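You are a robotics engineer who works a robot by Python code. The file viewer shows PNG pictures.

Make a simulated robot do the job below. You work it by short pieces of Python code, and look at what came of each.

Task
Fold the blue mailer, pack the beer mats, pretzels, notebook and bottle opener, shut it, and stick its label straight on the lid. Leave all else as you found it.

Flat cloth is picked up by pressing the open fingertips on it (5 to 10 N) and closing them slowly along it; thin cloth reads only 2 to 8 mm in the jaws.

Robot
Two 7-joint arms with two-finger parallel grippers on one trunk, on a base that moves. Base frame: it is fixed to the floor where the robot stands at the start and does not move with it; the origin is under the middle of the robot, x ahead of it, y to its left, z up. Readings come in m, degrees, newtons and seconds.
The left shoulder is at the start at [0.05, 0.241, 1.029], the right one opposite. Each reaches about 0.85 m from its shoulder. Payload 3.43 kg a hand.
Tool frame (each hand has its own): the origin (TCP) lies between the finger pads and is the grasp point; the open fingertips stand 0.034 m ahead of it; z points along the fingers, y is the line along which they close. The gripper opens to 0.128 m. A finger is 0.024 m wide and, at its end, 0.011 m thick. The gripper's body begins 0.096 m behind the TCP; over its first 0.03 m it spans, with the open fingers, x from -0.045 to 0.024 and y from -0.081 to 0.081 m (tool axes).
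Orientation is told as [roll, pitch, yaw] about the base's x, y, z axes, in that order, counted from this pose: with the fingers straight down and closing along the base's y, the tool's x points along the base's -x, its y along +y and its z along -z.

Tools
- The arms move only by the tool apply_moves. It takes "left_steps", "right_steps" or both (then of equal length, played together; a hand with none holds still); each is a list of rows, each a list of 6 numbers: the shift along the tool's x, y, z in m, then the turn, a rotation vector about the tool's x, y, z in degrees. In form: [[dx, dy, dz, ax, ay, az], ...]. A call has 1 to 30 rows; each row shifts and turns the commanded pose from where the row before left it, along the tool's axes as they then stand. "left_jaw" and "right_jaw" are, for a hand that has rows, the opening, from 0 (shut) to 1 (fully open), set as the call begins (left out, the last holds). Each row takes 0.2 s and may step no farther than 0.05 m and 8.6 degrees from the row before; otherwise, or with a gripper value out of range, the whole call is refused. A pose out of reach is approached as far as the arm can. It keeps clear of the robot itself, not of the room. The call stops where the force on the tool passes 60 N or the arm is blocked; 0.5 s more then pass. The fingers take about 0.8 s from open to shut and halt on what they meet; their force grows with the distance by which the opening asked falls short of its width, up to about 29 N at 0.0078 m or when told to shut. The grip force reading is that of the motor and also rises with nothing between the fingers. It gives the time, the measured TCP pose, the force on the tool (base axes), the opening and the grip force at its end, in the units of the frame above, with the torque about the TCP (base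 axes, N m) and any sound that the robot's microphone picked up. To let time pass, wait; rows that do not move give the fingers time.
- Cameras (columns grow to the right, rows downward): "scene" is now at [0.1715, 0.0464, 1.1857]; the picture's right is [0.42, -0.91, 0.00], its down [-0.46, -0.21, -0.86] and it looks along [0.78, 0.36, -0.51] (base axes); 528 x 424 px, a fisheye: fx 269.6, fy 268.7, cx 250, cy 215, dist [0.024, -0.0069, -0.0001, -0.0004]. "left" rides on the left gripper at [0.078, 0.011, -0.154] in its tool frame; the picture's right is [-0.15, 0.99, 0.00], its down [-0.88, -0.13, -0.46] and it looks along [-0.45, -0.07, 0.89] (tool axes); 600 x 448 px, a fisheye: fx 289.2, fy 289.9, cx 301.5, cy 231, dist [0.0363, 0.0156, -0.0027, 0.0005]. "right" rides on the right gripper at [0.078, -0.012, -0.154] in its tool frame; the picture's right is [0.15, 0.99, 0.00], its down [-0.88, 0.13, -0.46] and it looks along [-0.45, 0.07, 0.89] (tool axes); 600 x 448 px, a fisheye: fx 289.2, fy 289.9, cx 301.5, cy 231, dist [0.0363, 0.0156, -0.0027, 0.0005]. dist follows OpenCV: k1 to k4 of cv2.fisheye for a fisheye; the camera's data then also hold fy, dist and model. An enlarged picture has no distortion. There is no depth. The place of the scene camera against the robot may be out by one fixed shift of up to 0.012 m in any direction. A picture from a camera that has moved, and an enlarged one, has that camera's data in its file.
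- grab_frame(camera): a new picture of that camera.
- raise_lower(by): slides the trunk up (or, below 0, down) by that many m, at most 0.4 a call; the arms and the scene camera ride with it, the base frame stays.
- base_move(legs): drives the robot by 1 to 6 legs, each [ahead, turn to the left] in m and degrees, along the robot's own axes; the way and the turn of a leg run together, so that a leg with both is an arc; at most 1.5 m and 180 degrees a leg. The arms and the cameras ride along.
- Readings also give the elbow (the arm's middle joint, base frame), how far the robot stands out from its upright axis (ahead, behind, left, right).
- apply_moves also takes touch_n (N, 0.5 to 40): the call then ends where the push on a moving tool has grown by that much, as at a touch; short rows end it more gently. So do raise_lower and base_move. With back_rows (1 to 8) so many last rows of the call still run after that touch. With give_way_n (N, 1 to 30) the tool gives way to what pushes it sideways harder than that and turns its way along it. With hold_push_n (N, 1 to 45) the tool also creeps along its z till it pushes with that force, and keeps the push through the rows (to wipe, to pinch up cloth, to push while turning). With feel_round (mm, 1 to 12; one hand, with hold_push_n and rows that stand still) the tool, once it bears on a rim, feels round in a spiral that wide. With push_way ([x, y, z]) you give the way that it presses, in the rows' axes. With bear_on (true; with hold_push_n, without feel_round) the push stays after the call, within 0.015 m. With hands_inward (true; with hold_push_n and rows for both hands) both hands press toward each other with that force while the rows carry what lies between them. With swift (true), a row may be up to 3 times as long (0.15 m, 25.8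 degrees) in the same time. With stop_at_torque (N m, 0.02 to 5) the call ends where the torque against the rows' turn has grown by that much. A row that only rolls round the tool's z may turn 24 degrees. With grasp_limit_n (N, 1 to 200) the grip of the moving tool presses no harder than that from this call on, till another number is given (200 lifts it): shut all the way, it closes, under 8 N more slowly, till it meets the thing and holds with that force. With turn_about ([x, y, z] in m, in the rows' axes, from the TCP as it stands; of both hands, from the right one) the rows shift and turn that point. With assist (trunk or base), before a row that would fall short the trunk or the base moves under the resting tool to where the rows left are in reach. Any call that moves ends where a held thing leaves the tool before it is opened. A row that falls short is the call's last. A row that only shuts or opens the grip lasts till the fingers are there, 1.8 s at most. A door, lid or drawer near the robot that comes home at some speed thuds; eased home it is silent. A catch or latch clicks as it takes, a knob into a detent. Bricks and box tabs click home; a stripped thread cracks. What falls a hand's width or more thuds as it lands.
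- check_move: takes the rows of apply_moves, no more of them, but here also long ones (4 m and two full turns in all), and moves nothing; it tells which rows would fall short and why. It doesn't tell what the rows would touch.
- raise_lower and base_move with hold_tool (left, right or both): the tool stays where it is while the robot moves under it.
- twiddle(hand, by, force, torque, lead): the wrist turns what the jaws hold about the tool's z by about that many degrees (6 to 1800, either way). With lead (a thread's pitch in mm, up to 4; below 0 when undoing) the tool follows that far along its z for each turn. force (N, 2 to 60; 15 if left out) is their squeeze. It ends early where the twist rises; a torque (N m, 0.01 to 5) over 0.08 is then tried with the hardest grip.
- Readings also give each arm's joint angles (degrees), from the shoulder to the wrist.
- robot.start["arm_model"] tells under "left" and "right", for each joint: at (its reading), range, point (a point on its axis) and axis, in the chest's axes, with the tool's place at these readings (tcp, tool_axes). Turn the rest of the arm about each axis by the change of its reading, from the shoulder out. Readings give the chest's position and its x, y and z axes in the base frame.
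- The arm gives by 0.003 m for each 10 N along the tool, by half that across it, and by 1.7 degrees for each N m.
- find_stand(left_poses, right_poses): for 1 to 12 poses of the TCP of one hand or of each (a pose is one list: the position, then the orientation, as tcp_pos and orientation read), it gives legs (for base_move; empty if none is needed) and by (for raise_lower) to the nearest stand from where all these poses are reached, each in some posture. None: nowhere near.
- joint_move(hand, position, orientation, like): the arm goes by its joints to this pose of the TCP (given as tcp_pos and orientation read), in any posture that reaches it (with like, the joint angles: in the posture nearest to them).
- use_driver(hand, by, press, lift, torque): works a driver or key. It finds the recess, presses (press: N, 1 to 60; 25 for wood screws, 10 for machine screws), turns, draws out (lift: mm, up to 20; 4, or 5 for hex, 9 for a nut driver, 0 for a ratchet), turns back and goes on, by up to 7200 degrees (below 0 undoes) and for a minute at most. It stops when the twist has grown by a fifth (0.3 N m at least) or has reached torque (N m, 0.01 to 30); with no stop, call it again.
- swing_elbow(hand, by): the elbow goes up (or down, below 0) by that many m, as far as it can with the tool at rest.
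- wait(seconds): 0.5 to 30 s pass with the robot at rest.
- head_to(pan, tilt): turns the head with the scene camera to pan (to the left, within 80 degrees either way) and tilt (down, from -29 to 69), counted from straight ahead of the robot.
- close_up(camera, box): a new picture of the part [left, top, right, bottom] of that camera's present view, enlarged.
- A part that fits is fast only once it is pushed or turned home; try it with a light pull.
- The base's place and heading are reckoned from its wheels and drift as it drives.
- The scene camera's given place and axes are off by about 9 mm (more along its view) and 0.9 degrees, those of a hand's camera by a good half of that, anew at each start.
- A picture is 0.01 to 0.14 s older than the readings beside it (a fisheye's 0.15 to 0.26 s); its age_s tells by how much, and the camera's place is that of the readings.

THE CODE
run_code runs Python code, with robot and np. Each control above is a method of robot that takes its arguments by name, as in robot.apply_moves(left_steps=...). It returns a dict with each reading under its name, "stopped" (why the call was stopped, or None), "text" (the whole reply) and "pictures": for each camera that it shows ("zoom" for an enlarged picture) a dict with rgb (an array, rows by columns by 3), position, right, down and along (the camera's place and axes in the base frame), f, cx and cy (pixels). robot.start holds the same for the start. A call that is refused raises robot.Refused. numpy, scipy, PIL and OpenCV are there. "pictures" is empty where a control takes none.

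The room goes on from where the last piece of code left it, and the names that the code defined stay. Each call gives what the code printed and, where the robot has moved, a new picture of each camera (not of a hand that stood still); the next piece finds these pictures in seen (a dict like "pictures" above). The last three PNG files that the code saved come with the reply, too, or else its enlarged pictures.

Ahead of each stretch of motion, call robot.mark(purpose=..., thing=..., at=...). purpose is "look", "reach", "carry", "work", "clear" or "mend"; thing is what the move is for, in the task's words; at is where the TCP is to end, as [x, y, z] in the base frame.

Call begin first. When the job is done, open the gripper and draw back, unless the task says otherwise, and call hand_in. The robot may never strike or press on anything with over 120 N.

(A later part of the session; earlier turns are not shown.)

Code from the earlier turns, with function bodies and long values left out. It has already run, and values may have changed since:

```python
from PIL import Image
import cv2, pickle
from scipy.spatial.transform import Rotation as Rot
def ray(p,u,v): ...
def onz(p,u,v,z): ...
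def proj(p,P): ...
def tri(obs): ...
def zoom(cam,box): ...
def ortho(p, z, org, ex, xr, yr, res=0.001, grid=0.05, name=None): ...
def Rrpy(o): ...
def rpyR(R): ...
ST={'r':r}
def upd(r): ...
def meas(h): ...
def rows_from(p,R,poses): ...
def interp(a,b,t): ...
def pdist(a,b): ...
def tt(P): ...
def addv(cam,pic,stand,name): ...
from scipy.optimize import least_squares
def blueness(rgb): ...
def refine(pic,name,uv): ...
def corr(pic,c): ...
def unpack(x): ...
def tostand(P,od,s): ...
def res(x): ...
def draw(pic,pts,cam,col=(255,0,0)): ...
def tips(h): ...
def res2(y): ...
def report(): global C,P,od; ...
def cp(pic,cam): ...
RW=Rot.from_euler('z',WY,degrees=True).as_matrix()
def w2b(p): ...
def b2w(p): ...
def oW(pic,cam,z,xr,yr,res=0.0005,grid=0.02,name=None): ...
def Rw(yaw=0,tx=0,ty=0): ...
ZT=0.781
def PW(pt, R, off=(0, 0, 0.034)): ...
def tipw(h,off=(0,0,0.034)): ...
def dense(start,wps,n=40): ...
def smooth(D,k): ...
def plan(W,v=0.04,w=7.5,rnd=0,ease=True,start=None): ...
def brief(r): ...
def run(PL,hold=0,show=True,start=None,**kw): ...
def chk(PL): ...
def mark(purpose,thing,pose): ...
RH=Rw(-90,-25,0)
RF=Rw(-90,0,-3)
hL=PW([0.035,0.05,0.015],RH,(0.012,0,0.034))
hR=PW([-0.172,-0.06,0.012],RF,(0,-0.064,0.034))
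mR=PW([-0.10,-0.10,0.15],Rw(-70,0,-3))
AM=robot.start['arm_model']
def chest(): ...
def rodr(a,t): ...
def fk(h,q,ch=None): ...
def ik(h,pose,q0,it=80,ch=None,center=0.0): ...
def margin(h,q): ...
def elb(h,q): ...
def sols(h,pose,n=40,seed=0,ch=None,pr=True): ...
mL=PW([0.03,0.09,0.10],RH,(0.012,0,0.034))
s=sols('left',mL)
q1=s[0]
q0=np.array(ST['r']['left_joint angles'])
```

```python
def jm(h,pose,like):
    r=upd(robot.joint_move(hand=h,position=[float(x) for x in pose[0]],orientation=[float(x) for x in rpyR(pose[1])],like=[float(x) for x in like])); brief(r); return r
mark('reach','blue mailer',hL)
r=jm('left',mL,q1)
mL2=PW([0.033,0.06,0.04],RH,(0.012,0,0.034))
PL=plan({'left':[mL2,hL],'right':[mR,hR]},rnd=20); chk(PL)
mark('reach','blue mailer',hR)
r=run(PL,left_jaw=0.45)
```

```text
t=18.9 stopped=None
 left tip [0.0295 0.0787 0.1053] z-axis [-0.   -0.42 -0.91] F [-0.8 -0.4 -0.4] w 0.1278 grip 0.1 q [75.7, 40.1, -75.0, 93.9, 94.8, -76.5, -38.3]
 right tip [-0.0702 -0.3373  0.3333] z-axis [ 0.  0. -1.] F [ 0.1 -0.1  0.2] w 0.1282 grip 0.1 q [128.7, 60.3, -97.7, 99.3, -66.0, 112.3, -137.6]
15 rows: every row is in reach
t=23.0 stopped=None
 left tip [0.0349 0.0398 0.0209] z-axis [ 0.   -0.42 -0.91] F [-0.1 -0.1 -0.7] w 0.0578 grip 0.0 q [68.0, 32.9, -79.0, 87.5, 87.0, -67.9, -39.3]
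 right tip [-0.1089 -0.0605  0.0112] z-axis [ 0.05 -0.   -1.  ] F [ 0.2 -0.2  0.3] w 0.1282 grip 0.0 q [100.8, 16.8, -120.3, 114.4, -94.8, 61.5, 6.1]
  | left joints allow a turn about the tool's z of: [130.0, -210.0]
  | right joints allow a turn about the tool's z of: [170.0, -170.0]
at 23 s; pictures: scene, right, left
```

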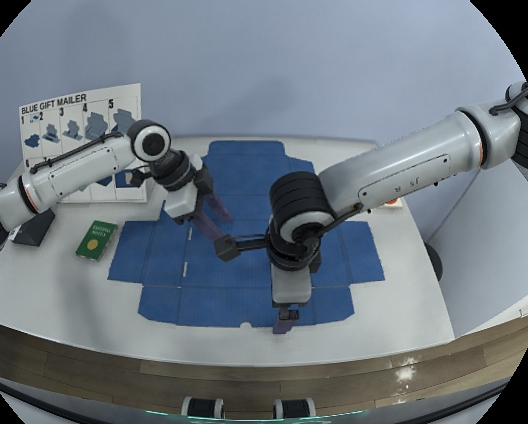

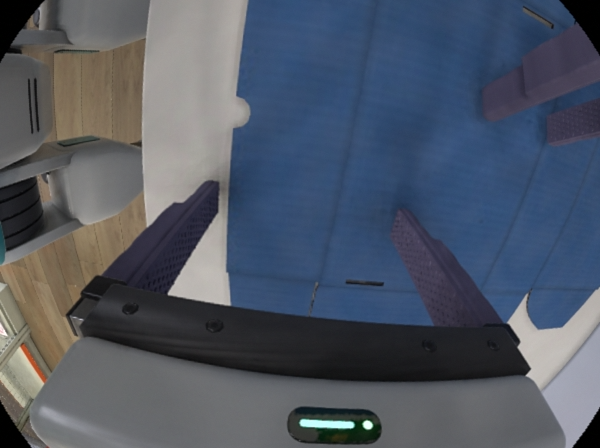

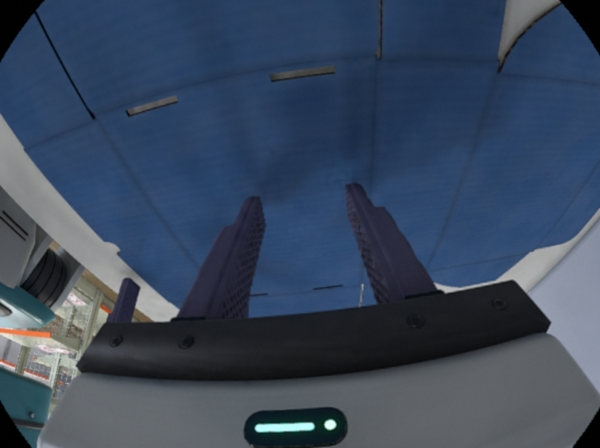

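```python
# blank model: flat coordinates, hinge tree
def mir(pts): return [(x,-y) for x,y in pts]
def fx(pts): return [(-x,y) for x,y in pts]
ear=[(0.0895,0.1295),(0.0895,0.208),(0.0935,0.212),(0.1487,0.212),(0.1605,0.187),(0.1645,0.1295)]
dust=[(0.169,0.121),(0.173,0.138),(0.19,0.161),(0.215,0.179),(0.2414,0.1935),(0.304,0.1935),(0.330,0.121)]
outer=[(-0.0875,0.1325),(-0.0875,0.213),(0.0875,0.213),(0.0875,0.1325)]
strip=[(-0.0835,0.213),(-0.0835,0.2195),(0.0835,0.2195),(0.0835,0.213)]
inner=[(-0.0835,0.2195),(-0.0803,0.2993),(0.0803,0.2993),(0.0835,0.2195)]
PAN={'base':(None,None,None,[(-0.0865,-0.1325),(-0.0865,0.1325),(0.0865,0.1325),(0.0865,-0.1325)]),
'F':('base',(-0.0865,0),(0,1),[(-0.0865,-0.1305),(-0.1662,-0.1305),(-0.1662,0.1305),(-0.0865,0.1305)]),
'B':('base',(0.0865,0),(0,-1),[(0.0865,-0.1305),(0.167,-0.1305),(0.167,0.1305),(0.0865,0.1305)]),
'lid':('B',(0.167,0),(0,-1),[(0.167,-0.1225),(0.336,-0.1225),(0.336,0.1225),(0.167,0.1225)]),
'tuck':('lid',(0.336,0),(0,-1),[(0.336,-0.117),(0.392,-0.117),(0.406,-0.111),(0.412,-0.097),(0.412,0.097),(0.406,0.111),(0.392,0.117),(0.336,0.117)])}
for s,S,f in((1,'L',lambda p:p),(-1,'R',mir)):
    PAN['eB'+S]=('B',(0,s*0.1295),(s,0),f(ear)); PAN['eF'+S]=('F',(0,s*0.1295),(s,0),f(fx(ear)))
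    PAN['d'+S]=('lid',(0,s*0.121),(s,0),f(dust)); PAN['o'+S]=('base',(0,s*0.1325),(s,0),f(outer))
    PAN['t'+S]=('o'+S,(0,s*0.213),(s,0),f(strip)); PAN['i'+S]=('t'+S,(0,s*0.2195),(s,0),f(inner))
BOX=dict(x=0.,y=0.,yaw=0.); ANG={}
TH=0.0029
def panT(n,A,B):
    par,pt,ax,_=PAN[n]
    if par is None: return Rot.from_euler('z',B['yaw'],degrees=True).as_matrix(),np.array([B['x'],B['y'],TH/2])
    R,t=panT(par,A,B); Ri=rodr(np.array([ax[0],ax[1],0.]),np.radians(A.get(n,0))); c=np.array([pt[0],pt[1],0.])
    return R@Ri,t+R@(c-Ri@c)
def ppt(n,xy,A=None,B=None,side=0):
    R,t=panT(n,ANG if A is None else A,B or BOX); return R@np.array([xy[0],xy[1],side*TH/2])+t
def W2B(p): return w2b(np.asarray(p,float)+[0,0,ZT])
def B2W(p): return b2w(p)-[0,0,ZT]
def overlay(pic,cam,A=None,B=None,name=None,sc=2,only=None,side=1):
    q=cp(pic,cam); im=cv2.resize(pic['rgb'],None,fx=sc,fy=sc,interpolation=cv2.INTER_CUBIC)
    items=[(n,PAN[n][3]) for n in PAN if not only or n in only]
    if not only or 'base' in only: items+=[('base',[(sx*0.0285,sy*0.1245),(sx*0.063,sy*0.1245),(sx*0.063,sy*0.1287),(sx*0.0285,sy*0.1287)]) for sx in(1,-1) for sy in(1,-1)]
    for n,poly in items:
        Pp=[W2B(ppt(n,xy,A,B,side)) for xy in poly]
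        for a,b in zip(Pp,Pp[1:]+Pp[:1]):
            L=np.linspace(a,b,12)
            if ((L-q['position'])@q['along']).min()<0.01: continue
            uv=(proj(q,L)+0.5)*sc-0.5
            if np.abs(uv).max()<1e4: cv2.polylines(im,[np.round(uv*16).astype(np.int32)],False,(255,230,0),1,cv2.LINE_AA,4)
    if name: Image.fromarray(im).save(name)
    return im
a=overlay(seen['right'],'right',name='a.png'); a=overlay(seen['left'],'left',name='b.png')
```

```text
at 23 s; pictures: a.png, b.png
```

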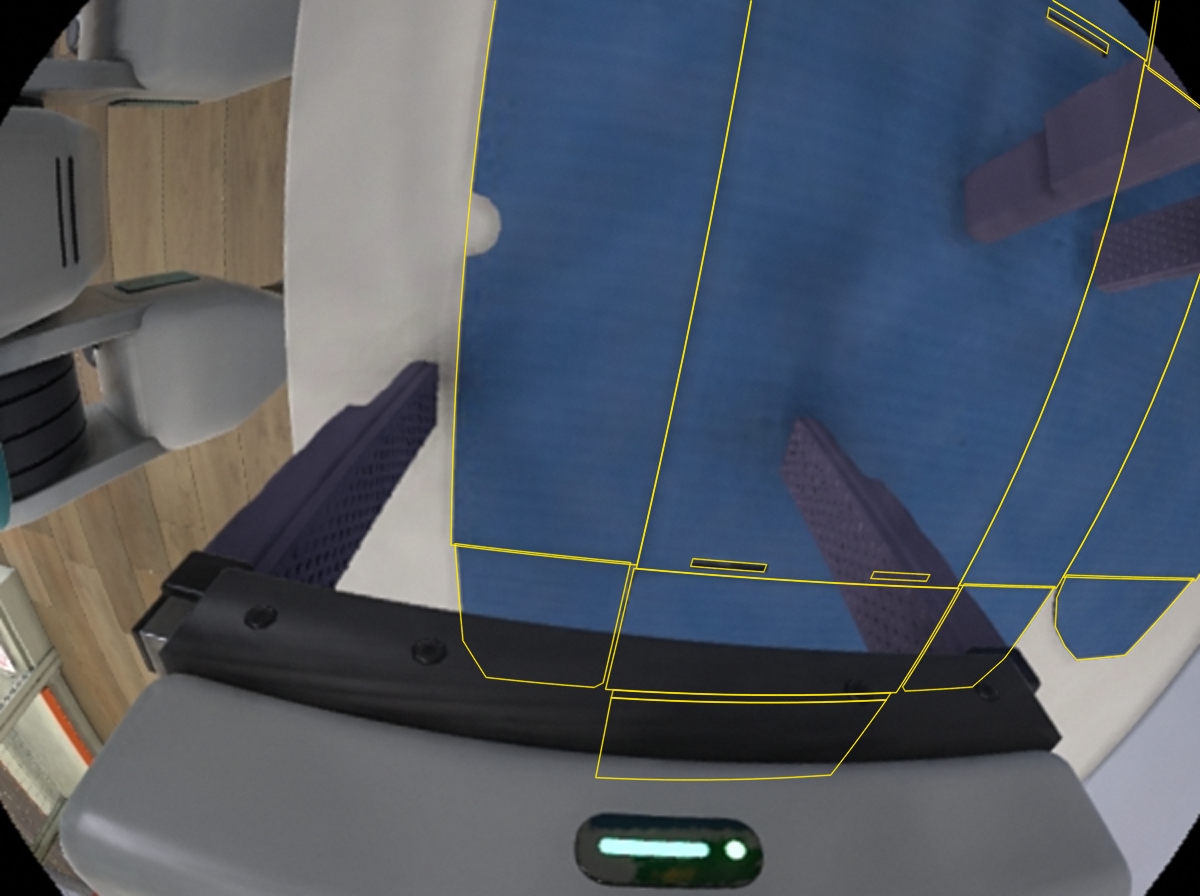

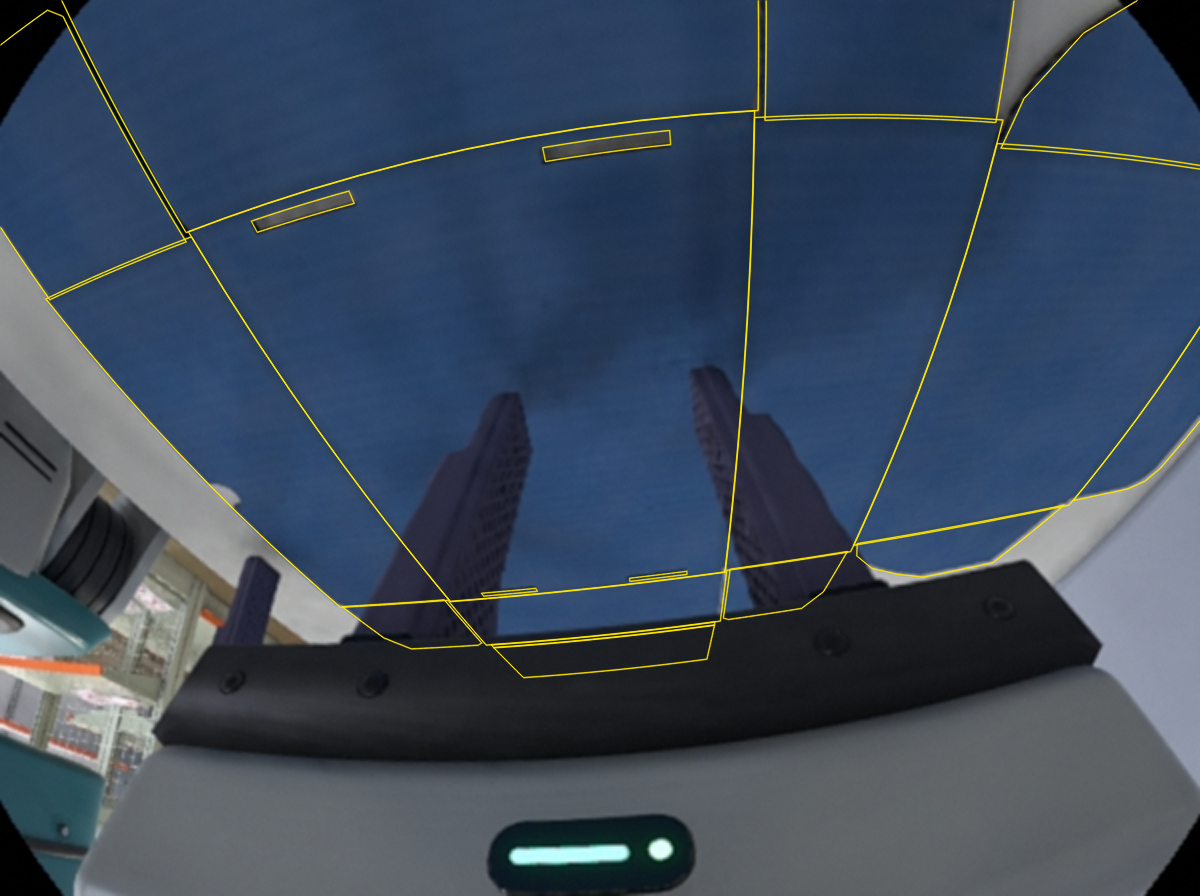

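```python
def down_way(h): return [float(x) for x in meas(h)[1].T@np.array([0,0,-1.])]
def press(h,f=14,n=8,first=0.0):
    w=np.array(down_way(h)); rows=[[float(x) for x in w*first]+[0,0,0]]+[[0.]*6]*n
    r=upd(robot.apply_moves(**{h+'_steps':rows},hold_push_n=f,push_way=[float(x) for x in w],bear_on=True)); brief(r); return r
def shift(h,d,step=0.003,**kw):
    p,R=meas(h); d=RW@np.array(d,float); n=max(1,int(np.ceil(np.linalg.norm(d)/step)))
    return run({h:[(p+d*(i+1)/n,R) for i in range(n)]},**kw)
mark('work','blue mailer',PW([0.035,0.05,0.003],RH,(0.012,0,0.034)))
r=press('left',15,7,0.008)
print('left low edge',tipw('left',(0.012,0,0.034)))
mark('reach','blue mailer',PW([-0.172,-0.06,0.0],RF,(0,-0.064,0.034)))
r=shift('right',[0,0,-0.012],step=0.0015,touch_n=3)
print('right pad edge',tipw('right',(0,-0.064,0.034)),tipw('right',(0,-0.075,0.034)))
```

```text
t=24.8 stopped=None
 left tip [0.0362 0.0402 0.0067] z-axis [ 0.   -0.42 -0.91] F [-3.2  4.  13.8] w 0.0578 grip 0.7 q [66.6, 32.3, -79.1, 85.8, 86.6, -66.9, -40.8]
 right tip [-0.1093 -0.06    0.0117] z-axis [ 0.05 -0.   -1.  ] F [-0.4  0.3 -0.7] w 0.1282 grip 0.1 q [100.7, 16.8, -120.4, 114.4, -94.8, 61.5, 6.1]
  | left joints allow a turn about the tool's z of: [130.0, -210.0]
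left low edge [0.0362 0.051  0.0016]
t=27.3 stopped=stopped in row 8 (right hand): the force on the tool changed by as much as was asked; the commanded pose now lies on the row's line, as far along as the tool got
 left tip [0.0362 0.0402 0.0067] z-axis [ 0.   -0.42 -0.91] F [-3.1  3.7 14.3] w 0.0578 grip 0.8 q [66.5, 32.3, -79.1, 85.8, 86.6, -66.9, -40.8]
 right tip [-0.1094 -0.0607  0.0013] z-axis [ 0.05 -0.   -1.  ] F [-0.8 -0.2  2.4] w 0.1281 grip 0.1 q [99.6, 16.6, -121.0, 113.7, -95.7, 60.9, 5.9]
  | right joints allow a turn about the tool's z of: [170.0, -180.0]
  | stopped in row 8 (right hand): the force on the tool changed by as much as was asked; the commanded pose now lies on the row's line, as far along as the tool got
right pad edge [-0.1733 -0.0608 -0.0018] [-0.1843 -0.0608 -0.0023]
at 27 s; pictures: scene, right, left
```

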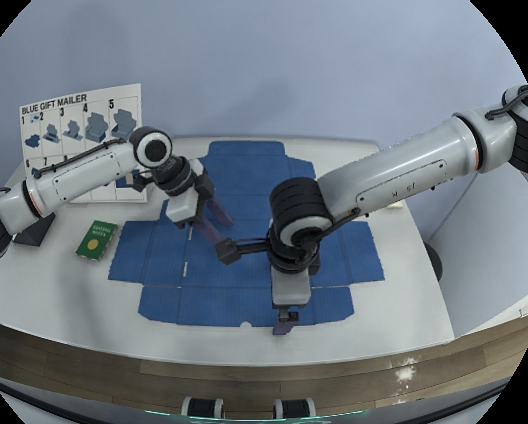

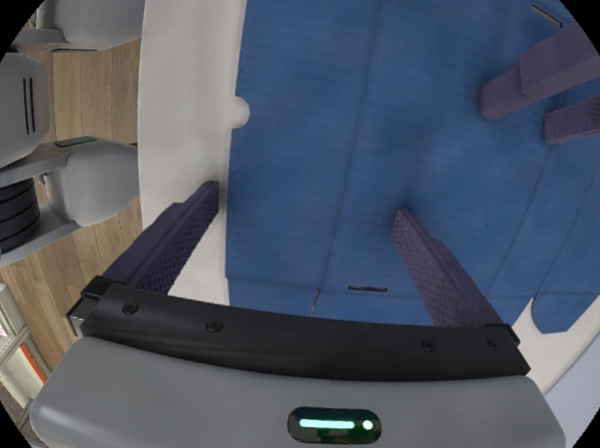

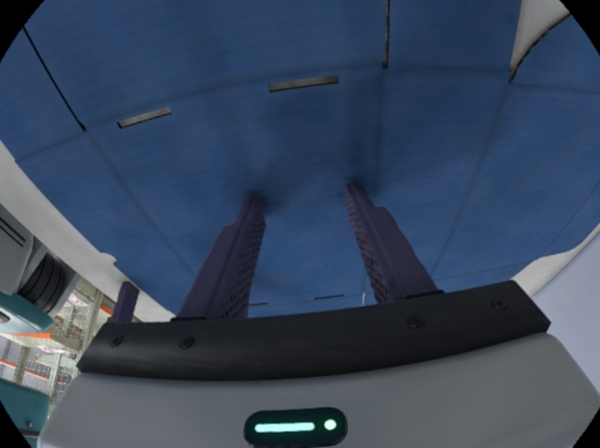

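```python
print(ST['r']['right_moment'])
mark('work','blue mailer',meas('right'))
w=-np.array(down_way('right'))*0.0008
r=upd(robot.apply_moves(right_steps=[[float(x) for x in w]+[0,0,0]]+[[0.]*6]*4,right_jaw=0.0,grasp_limit_n=3)); brief(r)
print(r['right_moment'])
```

```text
[0.07, 0.18, 0.04]
t=33.3 stopped=None
 left tip [0.0372 0.0406 0.0074] z-axis [ 0.01 -0.43 -0.9 ] F [ 1.4  2.1 14.9] w 0.0576 grip 0.1 q [66.5, 32.2, -79.0, 85.6, 86.5, -66.7, -40.9]
 right tip [-0.1123 -0.0606  0.0026] z-axis [ 0.04 -0.   -1.  ] F [-4.6 -0.8  0.1] w 0.1037 grip 2.0 q [99.5, 16.6, -120.9, 113.8, -95.4, 61.1, 5.6]
  | right joints allow a turn about the tool's z of: [170.0, -180.0]
[0.06, 0.18, 0.04]
at 33 s; pictures: scene, right
```

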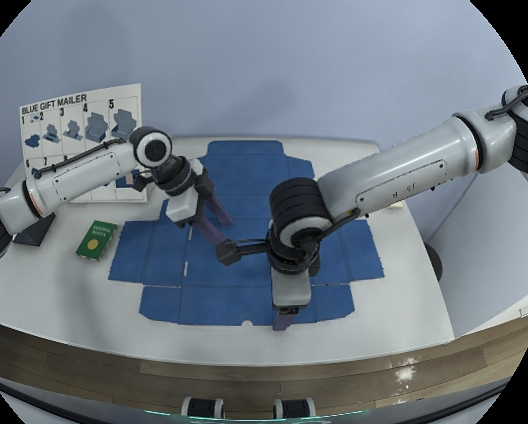

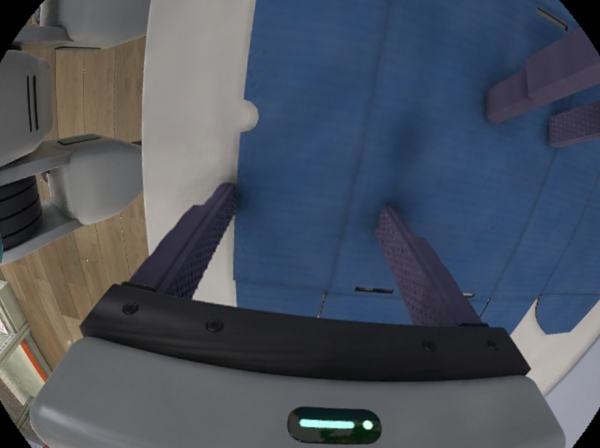

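```python
ZT=0.7795
def arcrows(h,pts):
    # pts: work-frame offsets from the present pose, orientation kept
    p,R=meas(h); return {h:[(p+RW@np.array(d,float),R) for d in pts]}
ph=np.radians([1.5,4,8,13,19,25,31,37,42,45]); L=0.08
PL=arcrows('right',[[L*(1-np.cos(a)),0,L*np.sin(a)] for a in ph])
mark('work','blue mailer',PL['right'][-1])
r=run(PL,hold=2); print(r['right_moment'])
```

```text
t=38.5 stopped=None
 left tip [0.0373 0.0406 0.0089] z-axis [ 0.01 -0.43 -0.9 ] F [ 1.2  1.9 15. ] w 0.0576 grip 0.0 q [66.5, 32.3, -79.0, 85.7, 86.5, -66.7, -40.8]
 right tip [-0.0852 -0.0617  0.0603] z-axis [ 0.06 -0.   -1.  ] F [-0.  -0.5 -0.1] w 0.0798 grip 0.1 q [105.0, 19.5, -115.6, 112.6, -87.5, 65.9, -0.7]
  | right joints allow a turn about the tool's z of: [170.0, -170.0]
[-0.01, 0.0, 0.06]
at 39 s; pictures: scene, right
```

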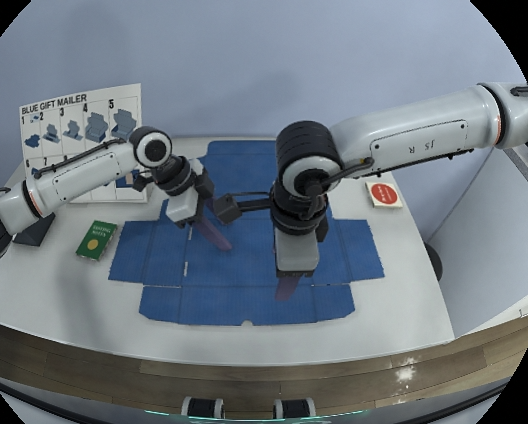

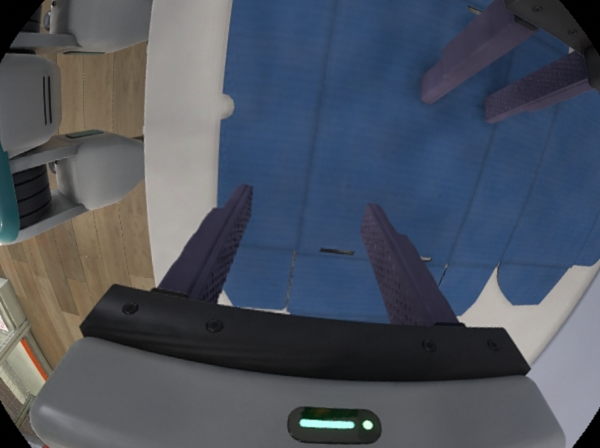

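```python
a=overlay(seen['right'],'right',name='a.png')
G1=zoom('scene',[130,260,370,350]); Image.fromarray(G1['rgb']).save('b.png')
G2=zoom('left',[0,120,200,320]); a=overlay(G2,'left',name='c.png',sc=1)
```

```text
at 41 s; pictures: a.png, b.png, c.png
```

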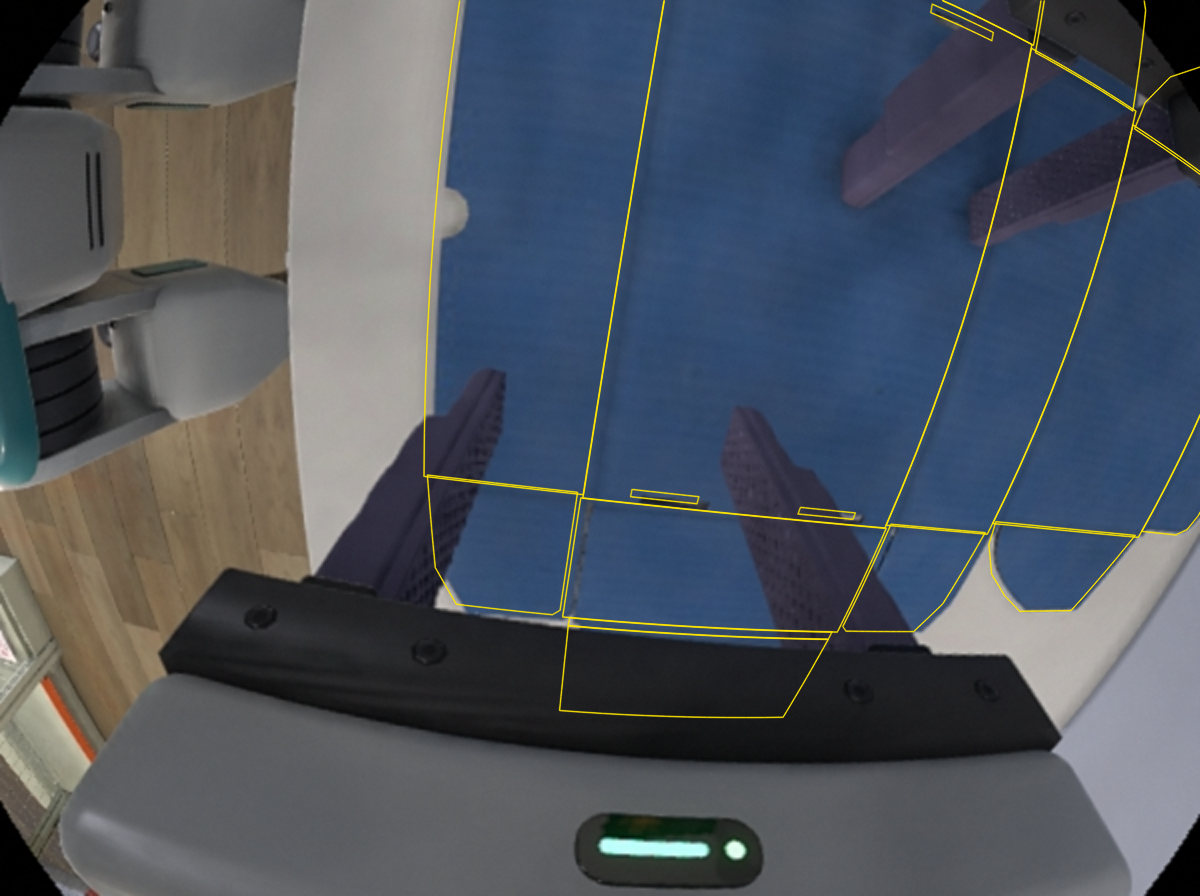

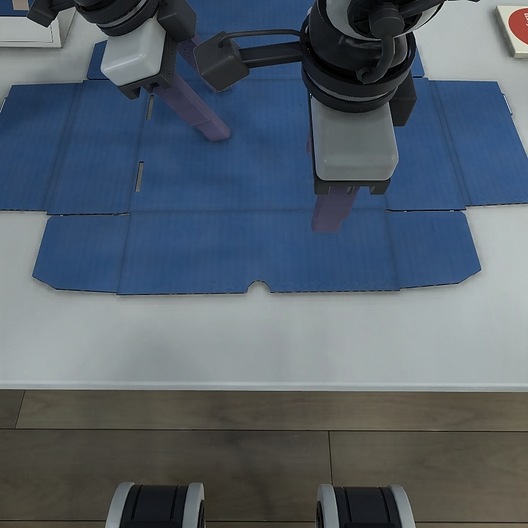

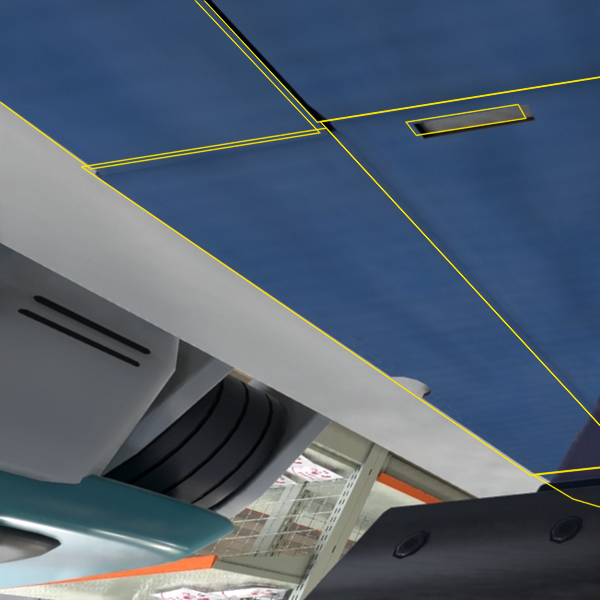

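```python
DZC=0.0015  # the cameras see the table this much higher than the fingers feel it
def W2B(p): return w2b(np.asarray(p,float)+[0,0,ZT+DZC])
def B2W(p): return b2w(p)-[0,0,ZT+DZC]
def fitbox(obs,params,apply=True):
    def setp(x):
        A=dict(ANG);B=dict(BOX)
        for k,v in zip(params,x): (B if k in B else A)[k]=float(v)
        return A,B
    def f(x):
        A,B=setp(x); out=[]
        for o in obs:
            pic,cam,n,xy,uv=o[:5]; side=o[5] if len(o)>5 else 1
            out+=list(proj(cp(pic,cam),W2B(ppt(n,xy,A,B,side)))-uv)
        return np.array(out)
    x0=[BOX[k] if k in BOX else ANG.get(k,0) for k in params]
    s=least_squares(f,x0,x_scale=[0.001 if k in('x','y') else 1 for k in params]); A,B=setp(s.x)
    print({k:round(float(v),4) for k,v in zip(params,s.x)},'res',np.round(s.fun,1))
    if apply: ANG.update(A);BOX.update(B)
SL={'sFL':(-0.0458,0.1266),'sBL':(0.0458,0.1266),'sFR':(-0.0458,-0.1266),'sBR':(0.0458,-0.1266)}
obs=[(G2,'left','base',SL['sFL'],refine(G2,'s',(473,122))),(G1,'scene','base',SL['sFL'],refine(G1,'s',(139,176))),(G1,'scene','eFL',(-0.1487,0.212),refine(G1,'e',(32,275))),(G1,'scene','eFR',(-0.1487,-0.212),refine(G1,'e',(481,269))),(seen['right'],'right','base',SL['sFR'],(336.5,252))]
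fitbox(obs,['x','y','yaw'])
print(ppt('F',(-0.1662,-0.03)))
r=upd(robot.wait(seconds=0.5)); brief(r)
```

```text
{'x': 0.0035, 'y': -0.0001, 'yaw': 0.5661} res [-0.2  1.4 -0.4 -0.6 -0.2 -0.4 -1.3 -0.2  0.1 -2.4]
[-0.1624 -0.0317  0.0014]
t=43.4 stopped=None
 left tip [0.0372 0.0406 0.0089] z-axis [ 0.01 -0.43 -0.9 ] F [ 0.9  2.9 15.4] w 0.0576 grip 0.0 q [66.5, 32.3, -79.0, 85.7, 86.5, -66.7, -40.8]
 right tip [-0.0849 -0.0612  0.0605] z-axis [ 0.05  0.   -1.  ] F [ 0.4 -0.1  0.6] w 0.0326 grip 0.2 q [104.9, 19.5, -115.4, 112.4, -87.3, 66.0, -0.9]
at 44 s; pictures: scene, right
```

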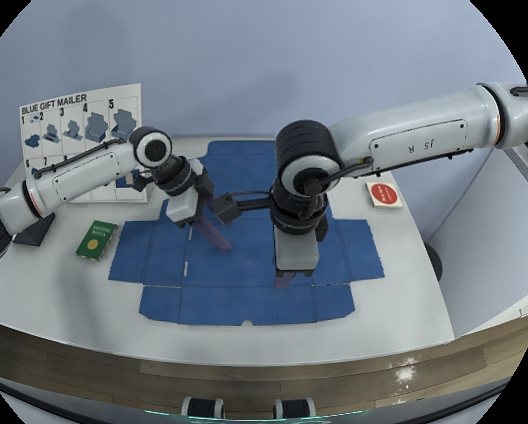

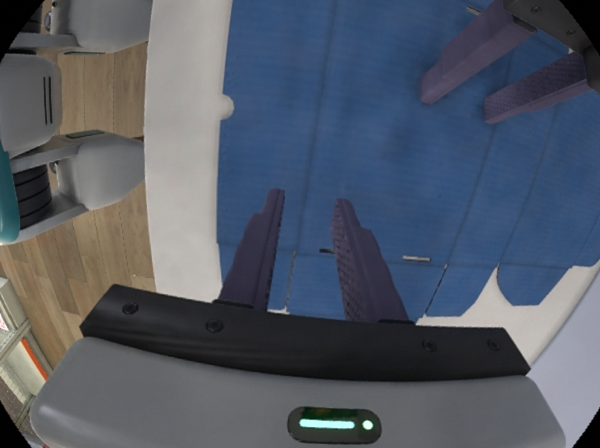

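```python
RF=Rw(-90+0.5,0,-3.5); padN=(0,-0.064,0.034)
a1=PW([-0.168,-0.032,0.02],RF,padN); a2=PW([-0.167,-0.032,0.003],RF,padN)
mark('mend','blue mailer',a2)
r=press('left',22,4)
PL=plan({'right':[a1,a2]},v=0.025,rnd=15); r=run(PL,right_jaw=1.0,grasp_limit_n=200)
r=shift('right',[0,0,-0.005],step=0.001,touch_n=3)
print('pad',tipw('right',padN),r['right_moment'])
r=shift('right',[0.009,0,-0.001],step=0.002,hold=2)
print('pad',tipw('right',padN),r['right_moment'])
```

```text
t=45.3 stopped=None
 left tip [0.0373 0.0406 0.0088] z-axis [ 0.01 -0.43 -0.9 ] F [-2.1  3.7 22.9] w 0.0576 grip 0.1 q [66.4, 32.2, -78.9, 85.4, 86.7, -66.7, -41.0]
 right tip [-0.0875 -0.0625  0.0622] z-axis [ 0.05  0.   -1.  ] F [-0.2 -0.2  0. ] w 0.0000 grip 6.0 q [104.9, 19.5, -115.3, 112.5, -87.2, 66.1, -1.0]
  | left joints allow a turn about the tool's z of: [130.0, -210.0]
t=46.6 stopped=None
 left tip [0.0373 0.0406 0.0088] z-axis [ 0.01 -0.43 -0.9 ] F [-0.4  4.3 22.8] w 0.0576 grip 0.1 q [66.3, 32.2, -78.9, 85.4, 86.6, -66.6, -41.1]
 right tip [-0.1017 -0.0301  0.0068] z-axis [ 0.06  0.   -1.  ] F [ 0.   0.  -0.3] w 0.1280 grip 0.1 q [98.7, 11.6, -119.2, 109.3, -94.6, 61.7, 6.3]
  | right joints allow a turn about the tool's z of: [170.0, -170.0]
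t=47.7 stopped=stopped in row 3 (right hand): the force on the tool changed by as much as was asked; the commanded pose now lies on the row's line, as far along as the tool got
 left tip [0.0373 0.0406 0.0088] z-axis [ 0.01 -0.43 -0.9 ] F [-1.7  3.7 22.4] w 0.0576 grip 0.1 q [66.3, 32.2, -78.9, 85.3, 86.6, -66.6, -41.1]
 right tip [-0.1017 -0.0325  0.0048] z-axis [ 0.06  0.   -1.  ] F [-0.5 -1.3  0.8] w 0.1280 grip 0.0 q [98.5, 11.7, -119.3, 109.2, -94.6, 61.6, 6.1]
  | right joints allow a turn about the tool's z of: [170.0, -170.0]
  | stopped in row 3 (right hand): the force on the tool changed by as much as was asked; the commanded pose now lies on the row's line, as far along as the tool got
pad [-0.1655 -0.033   0.001 ] [-0.01, 0.09, 0.01]
t=49.2 stopped=None
 left tip [0.0389 0.0399 0.0088] z-axis [ 0.01 -0.43 -0.9 ] F [ 1.6  3.1 21.2] w 0.0572 grip 0.0 q [66.3, 32.1, -78.9, 85.2, 86.6, -66.6, -41.1]
 right tip [-0.0992 -0.0318  0.0036] z-axis [ 0.04  0.   -1.  ] F [-9.4 -1.   0.5] w 0.1280 grip 0.0 q [98.0, 11.7, -119.0, 107.5, -93.1, 61.8, 3.5]
  | right joints allow a turn about the tool's z of: [170.0, -170.0]
pad [-0.1632 -0.0325  0.0009] [0.09, 0.37, 0.08]
at 49 s; pictures: scene, right
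```

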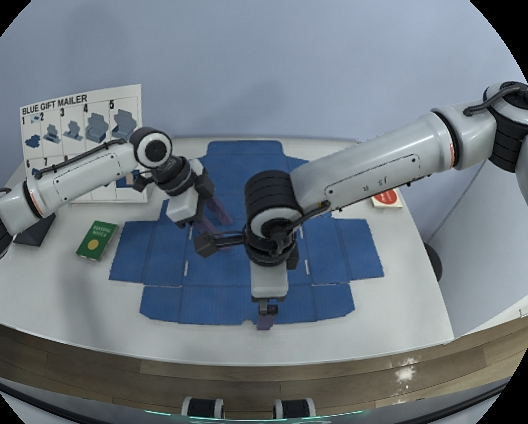

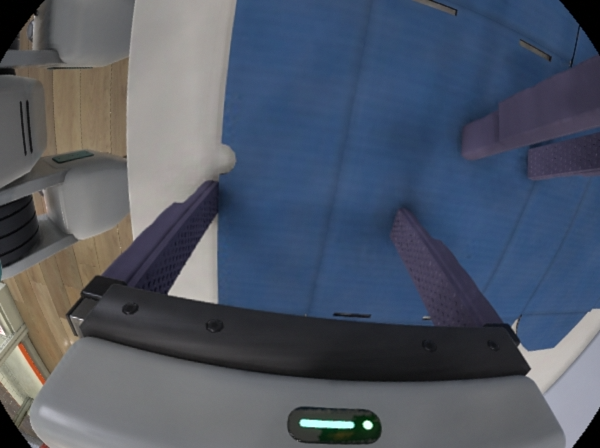

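```python
def fm(h):
    r=ST['r']; print(h,'F',RW.T@np.array(r[h+'_wrist_force']),'M',RW.T@np.array(r[h+'_moment']))
def arcd(a0,angs,L=0.08): 
    return [np.array([L*(np.cos(np.radians(a0))-np.cos(np.radians(a))),0,L*(np.sin(np.radians(a))-np.sin(np.radians(a0)))]) for a in angs]
PL=arcrows('right',arcd(0,[1,2.5,5,8,10]))
mark('work','blue mailer',PL['right'][-1])
r=run(PL,hold=4); fm('right'); print(tipw('right',padN))
```

```text
t=51.1 stopped=None
 left tip [0.0395 0.0398 0.0088] z-axis [ 0.01 -0.43 -0.9 ] F [ 2.6  3.3 20.6] w 0.0574 grip 0.1 q [66.3, 32.1, -78.9, 85.1, 86.6, -66.5, -41.2]
 right tip [-0.0954 -0.0326  0.0163] z-axis [ 0.05 -0.   -1.  ] F [-7.6 -1.9 -1.9] w 0.1280 grip 0.4 q [99.3, 12.3, -118.0, 108.3, -92.1, 62.8, 3.3]
  | right joints allow a turn about the tool's z of: [170.0, -170.0]
right F [-7.5972 -1.9399 -1.9   ] M [-0.07    0.2193  0.15  ]
[-0.1593 -0.0336  0.0133]
at 51 s; pictures: scene, right
```

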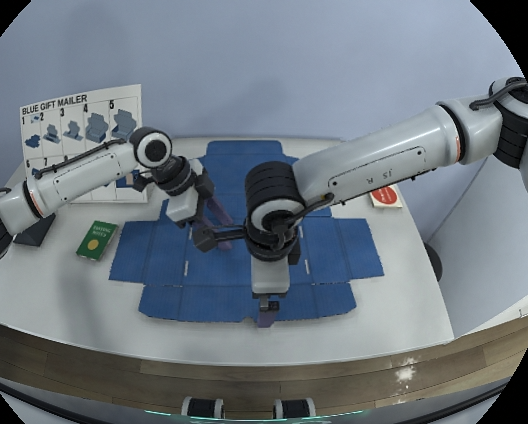

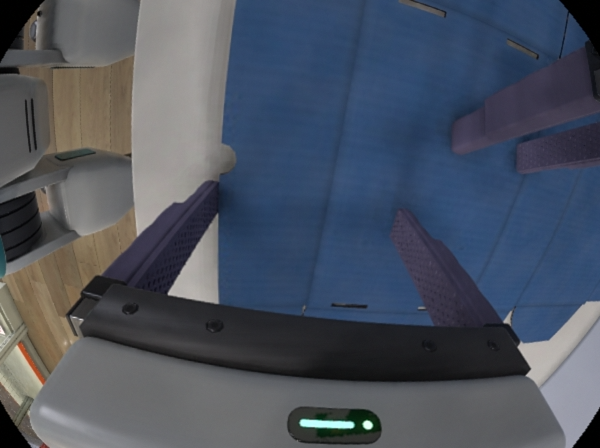

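```python
angs=[14,20,27,34,41,48,54,58,60]
D=arcd(10,angs); out=[]
for a,d in zip(angs,D):
    # preload: from 5 mm along x to about 2.2 mm along x and 1 mm down
    k=(a-10)/50; out.append(d+np.array([-0.0022*k,0,-0.0012*k]))
PL=arcrows('right',out)
mark('work','blue mailer',PL['right'][-1])
r=run(PL,hold=3); fm('right'); print(tipw('right',padN))
```

```text
t=53.6 stopped=None
 left tip [0.0394 0.04   0.0092] z-axis [ 0.01 -0.43 -0.9 ] F [ 2.6  2.8 21.1] w 0.0575 grip 0.1 q [66.3, 32.1, -78.9, 85.1, 86.6, -66.5, -41.2]
 right tip [-0.0615 -0.0327  0.0707] z-axis [ 0.05  0.   -1.  ] F [-5.9 -1.4  1.8] w 0.1280 grip 0.4 q [103.5, 14.4, -112.7, 103.5, -83.8, 68.3, -5.8]
  | right joints allow a turn about the tool's z of: [180.0, -160.0]
right F [-5.8732 -1.4128  1.8   ] M [-0.0274  0.2776  0.1   ]
[-0.1255 -0.0336  0.0677]
at 54 s; pictures: scene, right
```

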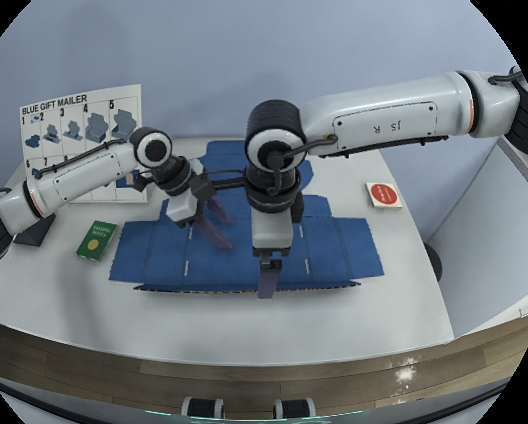

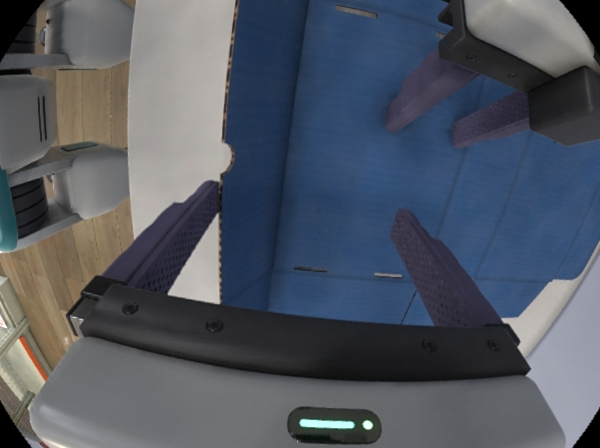

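```python
PL=arcrows('right',[[-0.008,0,-0.004],[-0.017,0,-0.011],[-0.025,0,-0.021],[-0.031,0,-0.032],[-0.034,0,-0.042]])
mark('work','blue mailer',PL['right'][-1])
r=run(PL,hold=2); fm('right'); print(tipw('right',padN))
G1=zoom('scene',[100,200,400,350])
```

```text
t=55.1 stopped=None
 left tip [0.0394 0.04   0.0092] z-axis [ 0.01 -0.43 -0.9 ] F [ 2.8  3.2 21.1] w 0.0575 grip 0.0 q [66.5, 32.1, -78.8, 85.3, 86.7, -66.7, -41.1]
 right tip [-0.0917 -0.0321  0.0301] z-axis [ 0.05  0.   -1.  ] F [-4.6 -2.1  1.7] w 0.1280 grip 0.1 q [101.4, 12.8, -117.0, 108.6, -89.9, 63.6, 2.3]
  | right joints allow a turn about the tool's z of: [170.0, -170.0]
right F [-4.5551 -2.1003  1.7   ] M [-0.0477  0.2168  0.15  ]
[-0.1556 -0.033   0.0268]
at 55 s; pictures: scene, right, 072_zoom.png
```

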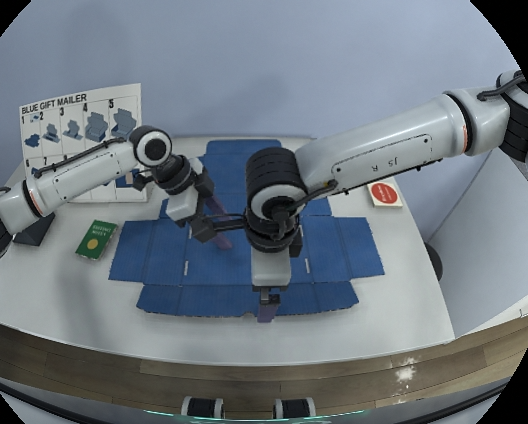

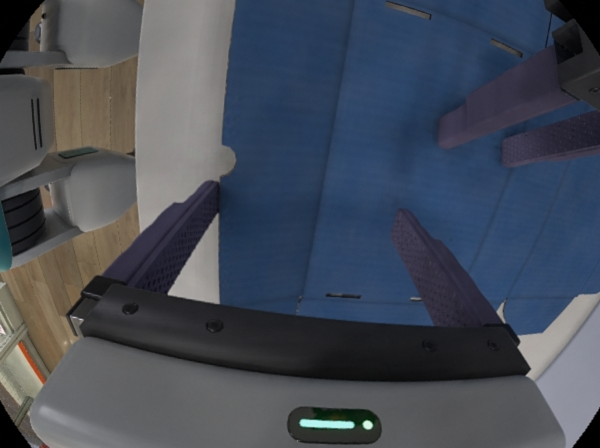

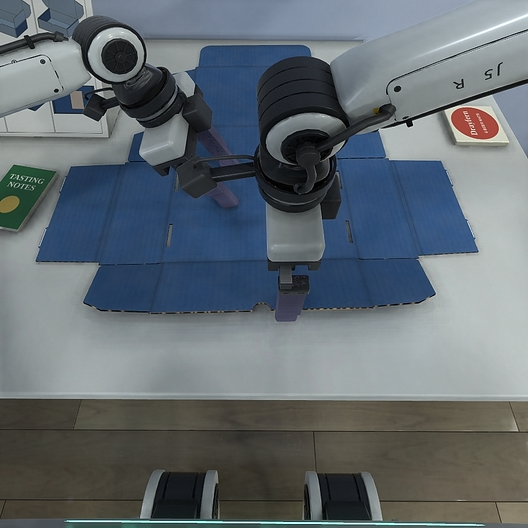

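```python
PL=arcrows('right',[[-0.005,0,0.0],[-0.009,0,-0.004],[-0.010,0,-0.012],[-0.010,0,-0.019]])
mark('work','blue mailer',PL['right'][-1])
r=run(PL,hold=1); fm('right'); print(tipw('right',padN))
G1=zoom('scene',[100,190,250,340]);G2=zoom('scene',[245,190,395,340]);G3=zoom('left',[0,20,220,330])
Image.fromarray(np.hstack([G1['rgb'],G2['rgb']])).save('a.png');Image.fromarray(G3['rgb']).save('b.png')
```

```text
t=56.3 stopped=None
 left tip [0.0393 0.04   0.0092] z-axis [ 0.01 -0.43 -0.9 ] F [ 2.2  3.  20.7] w 0.0575 grip 0.1 q [66.5, 32.2, -78.8, 85.3, 86.7, -66.7, -41.0]
 right tip [-0.1007 -0.0296  0.0112] z-axis [ 0.06  0.   -1.  ] F [-0.3 -1.   0.2] w 0.1280 grip 0.1 q [99.5, 11.9, -118.6, 109.4, -93.6, 62.1, 5.6]
  | right joints allow a turn about the tool's z of: [170.0, -170.0]
right F [-0.2872 -0.9579  0.2   ] M [-0.0103  0.0282 -0.01  ]
[-0.1645 -0.0302  0.0071]
at 56 s; pictures: scene, right, a.png, b.png
```

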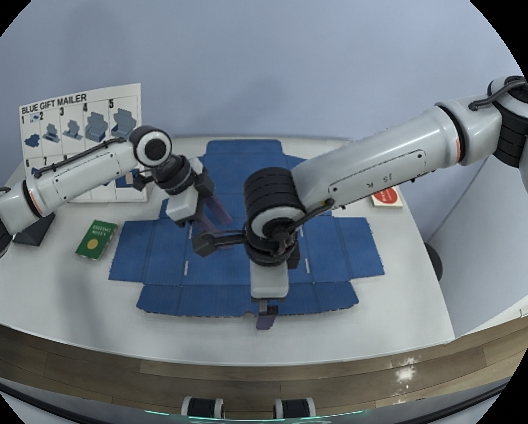

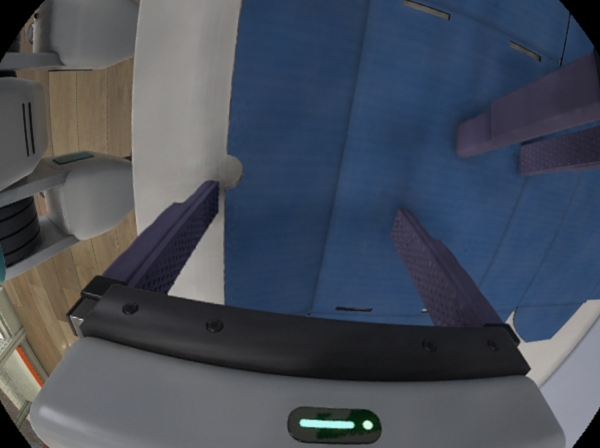

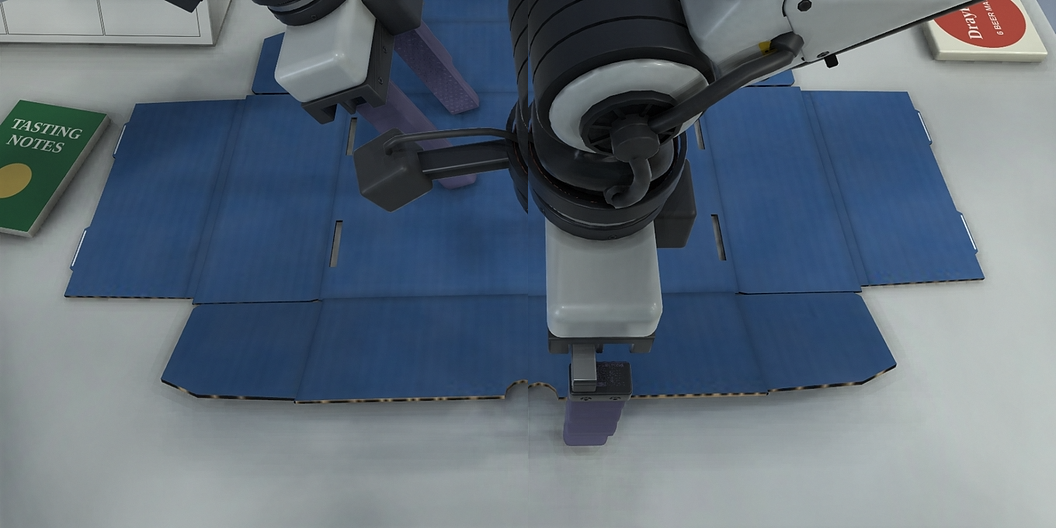

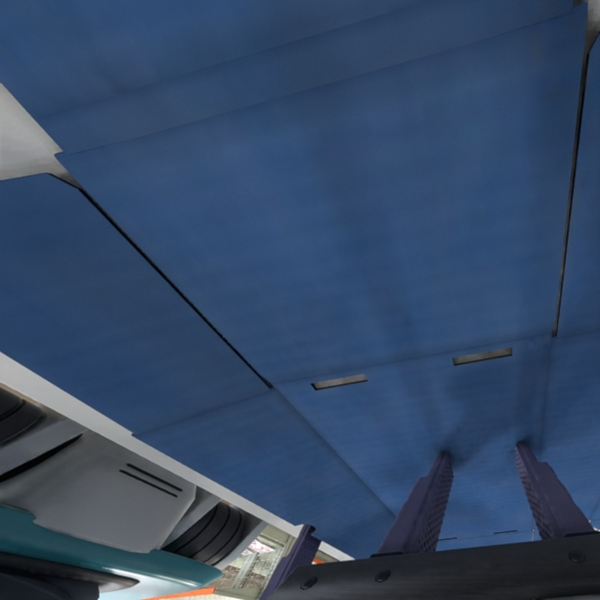

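```python
ANG['F']=20
obs=[(G1,'scene','iL',(-0.0803,0.2993),refine(G1,'i',(65,295))),(G1,'scene','iL',(0.0803,0.2993),refine(G1,'i',(136,103))),(G2,'scene','iR',(-0.0803,-0.2993),refine(G2,'i',(984-528,278))),(G2,'scene','iR',(0.0803,-0.2993),refine(G2,'i',(907-528,92))),
(G1,'scene','eFL',(-0.1487,0.212),refine(G1,'e',(161,378))),(G2,'scene','eFR',(-0.1487,-0.212),refine(G2,'e',(896-528,365))),(G1,'scene','F',(-0.1662,0.1305),(295,400)),(G2,'scene','F',(-0.1662,-0.1305),(769-528,391))]
fitbox(obs,['x','y','yaw','F'])
a=overlay(seen['right'],'right',name='a.png')
```

```text
{'x': 0.0058, 'y': -0.0015, 'yaw': 1.2187, 'F': 20.3255} res [ 0.4  0.3  0.3  0.7 -0.2  0.  -0.   0.7  0.8  0.  -0.  -0.5 -0.3 -0.2 -0.8  0.3]
at 56 s; pictures: a.png
```

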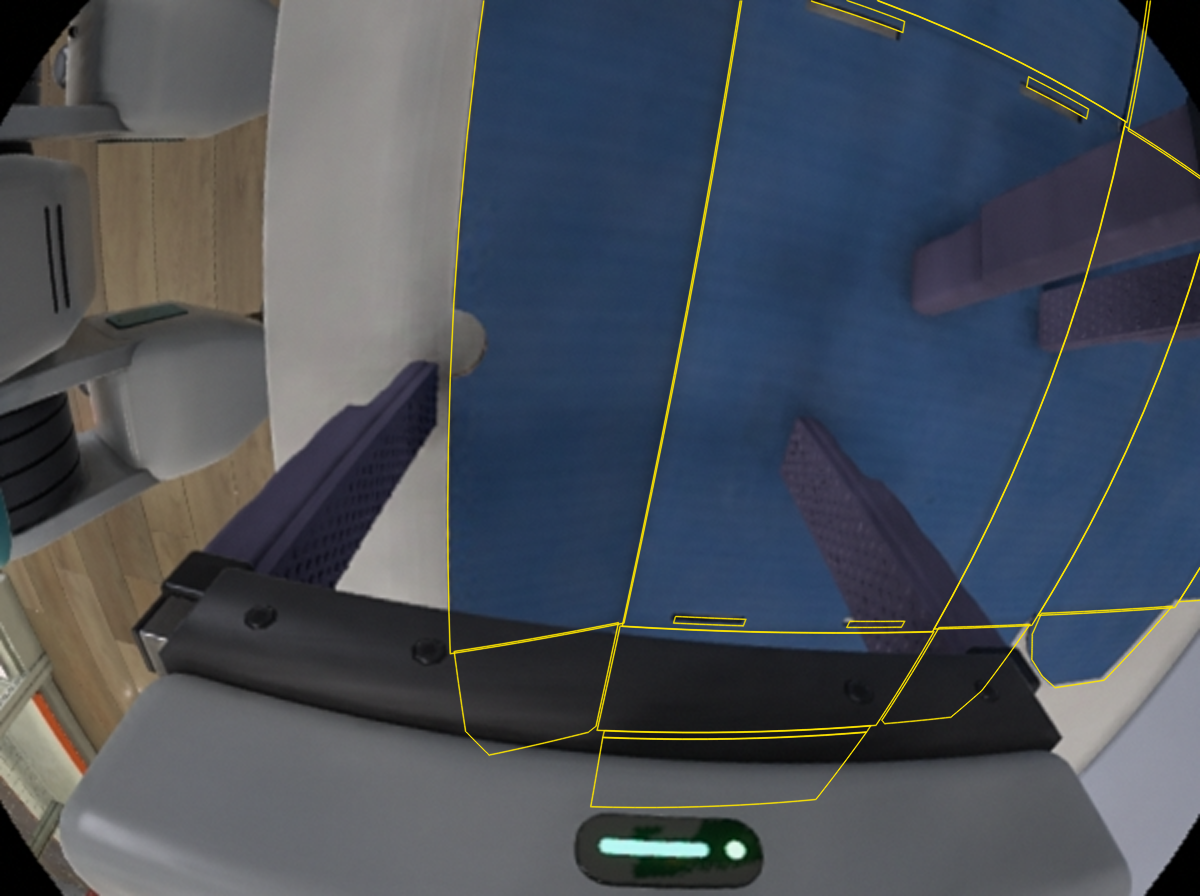

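```python
def bx(p,B=None):
    B=B or BOX; return Rot.from_euler('z',B['yaw'],degrees=True).apply(np.array(p,float))+[B['x'],B['y'],0]
def poses_run(h,poses,**kw): return run({h:poses},**kw)
RF=meas('right')[1]; y=-0.05; pts=[[-0.1655,-0.043,0.007],[-0.1605,y,0.008]]
for a in [24,32,42,54,66,78,88]:
    t=np.radians(a); pts.append([-0.0865-0.08*np.cos(t)+0.002,y,0.0015+0.08*np.sin(t)-0.020])
for a in [100,112,122,129,132]:
    t=np.radians(a); pts.append([-0.0865-0.061*np.cos(t)+0.001,y,0.0015+0.061*np.sin(t)])
ps=[PW(bx(p),RF,padN) for p in pts]
mark('work','blue mailer',ps[-1])
r=poses_run('right',ps,hold=4); fm('right'); print(tipw('right',padN), bx(pts[-1]))
```

```text
t=60.0 stopped=None
 left tip [0.0393 0.0399 0.0092] z-axis [ 0.01 -0.43 -0.9 ] F [ 2.5  2.6 21.3] w 0.0575 grip 0.0 q [66.3, 32.0, -78.9, 85.0, 86.6, -66.4, -41.3]
 right tip [ 0.0268 -0.0535  0.0508] z-axis [ 0.05  0.   -1.  ] F [-0.9 -1.2  2.9] w 0.1280 grip 0.1 q [98.9, 13.7, -114.0, 84.9, -81.6, 68.1, -23.0]
  | right joints allow a turn about the tool's z of: [210.0, -150.0]
right F [-0.9442 -1.1994  2.9   ] M [-0.0087  0.2845  0.08  ]
[-0.0371 -0.0542  0.0475] [-0.0378 -0.0524  0.0468]
at 60 s; pictures: scene, right
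```

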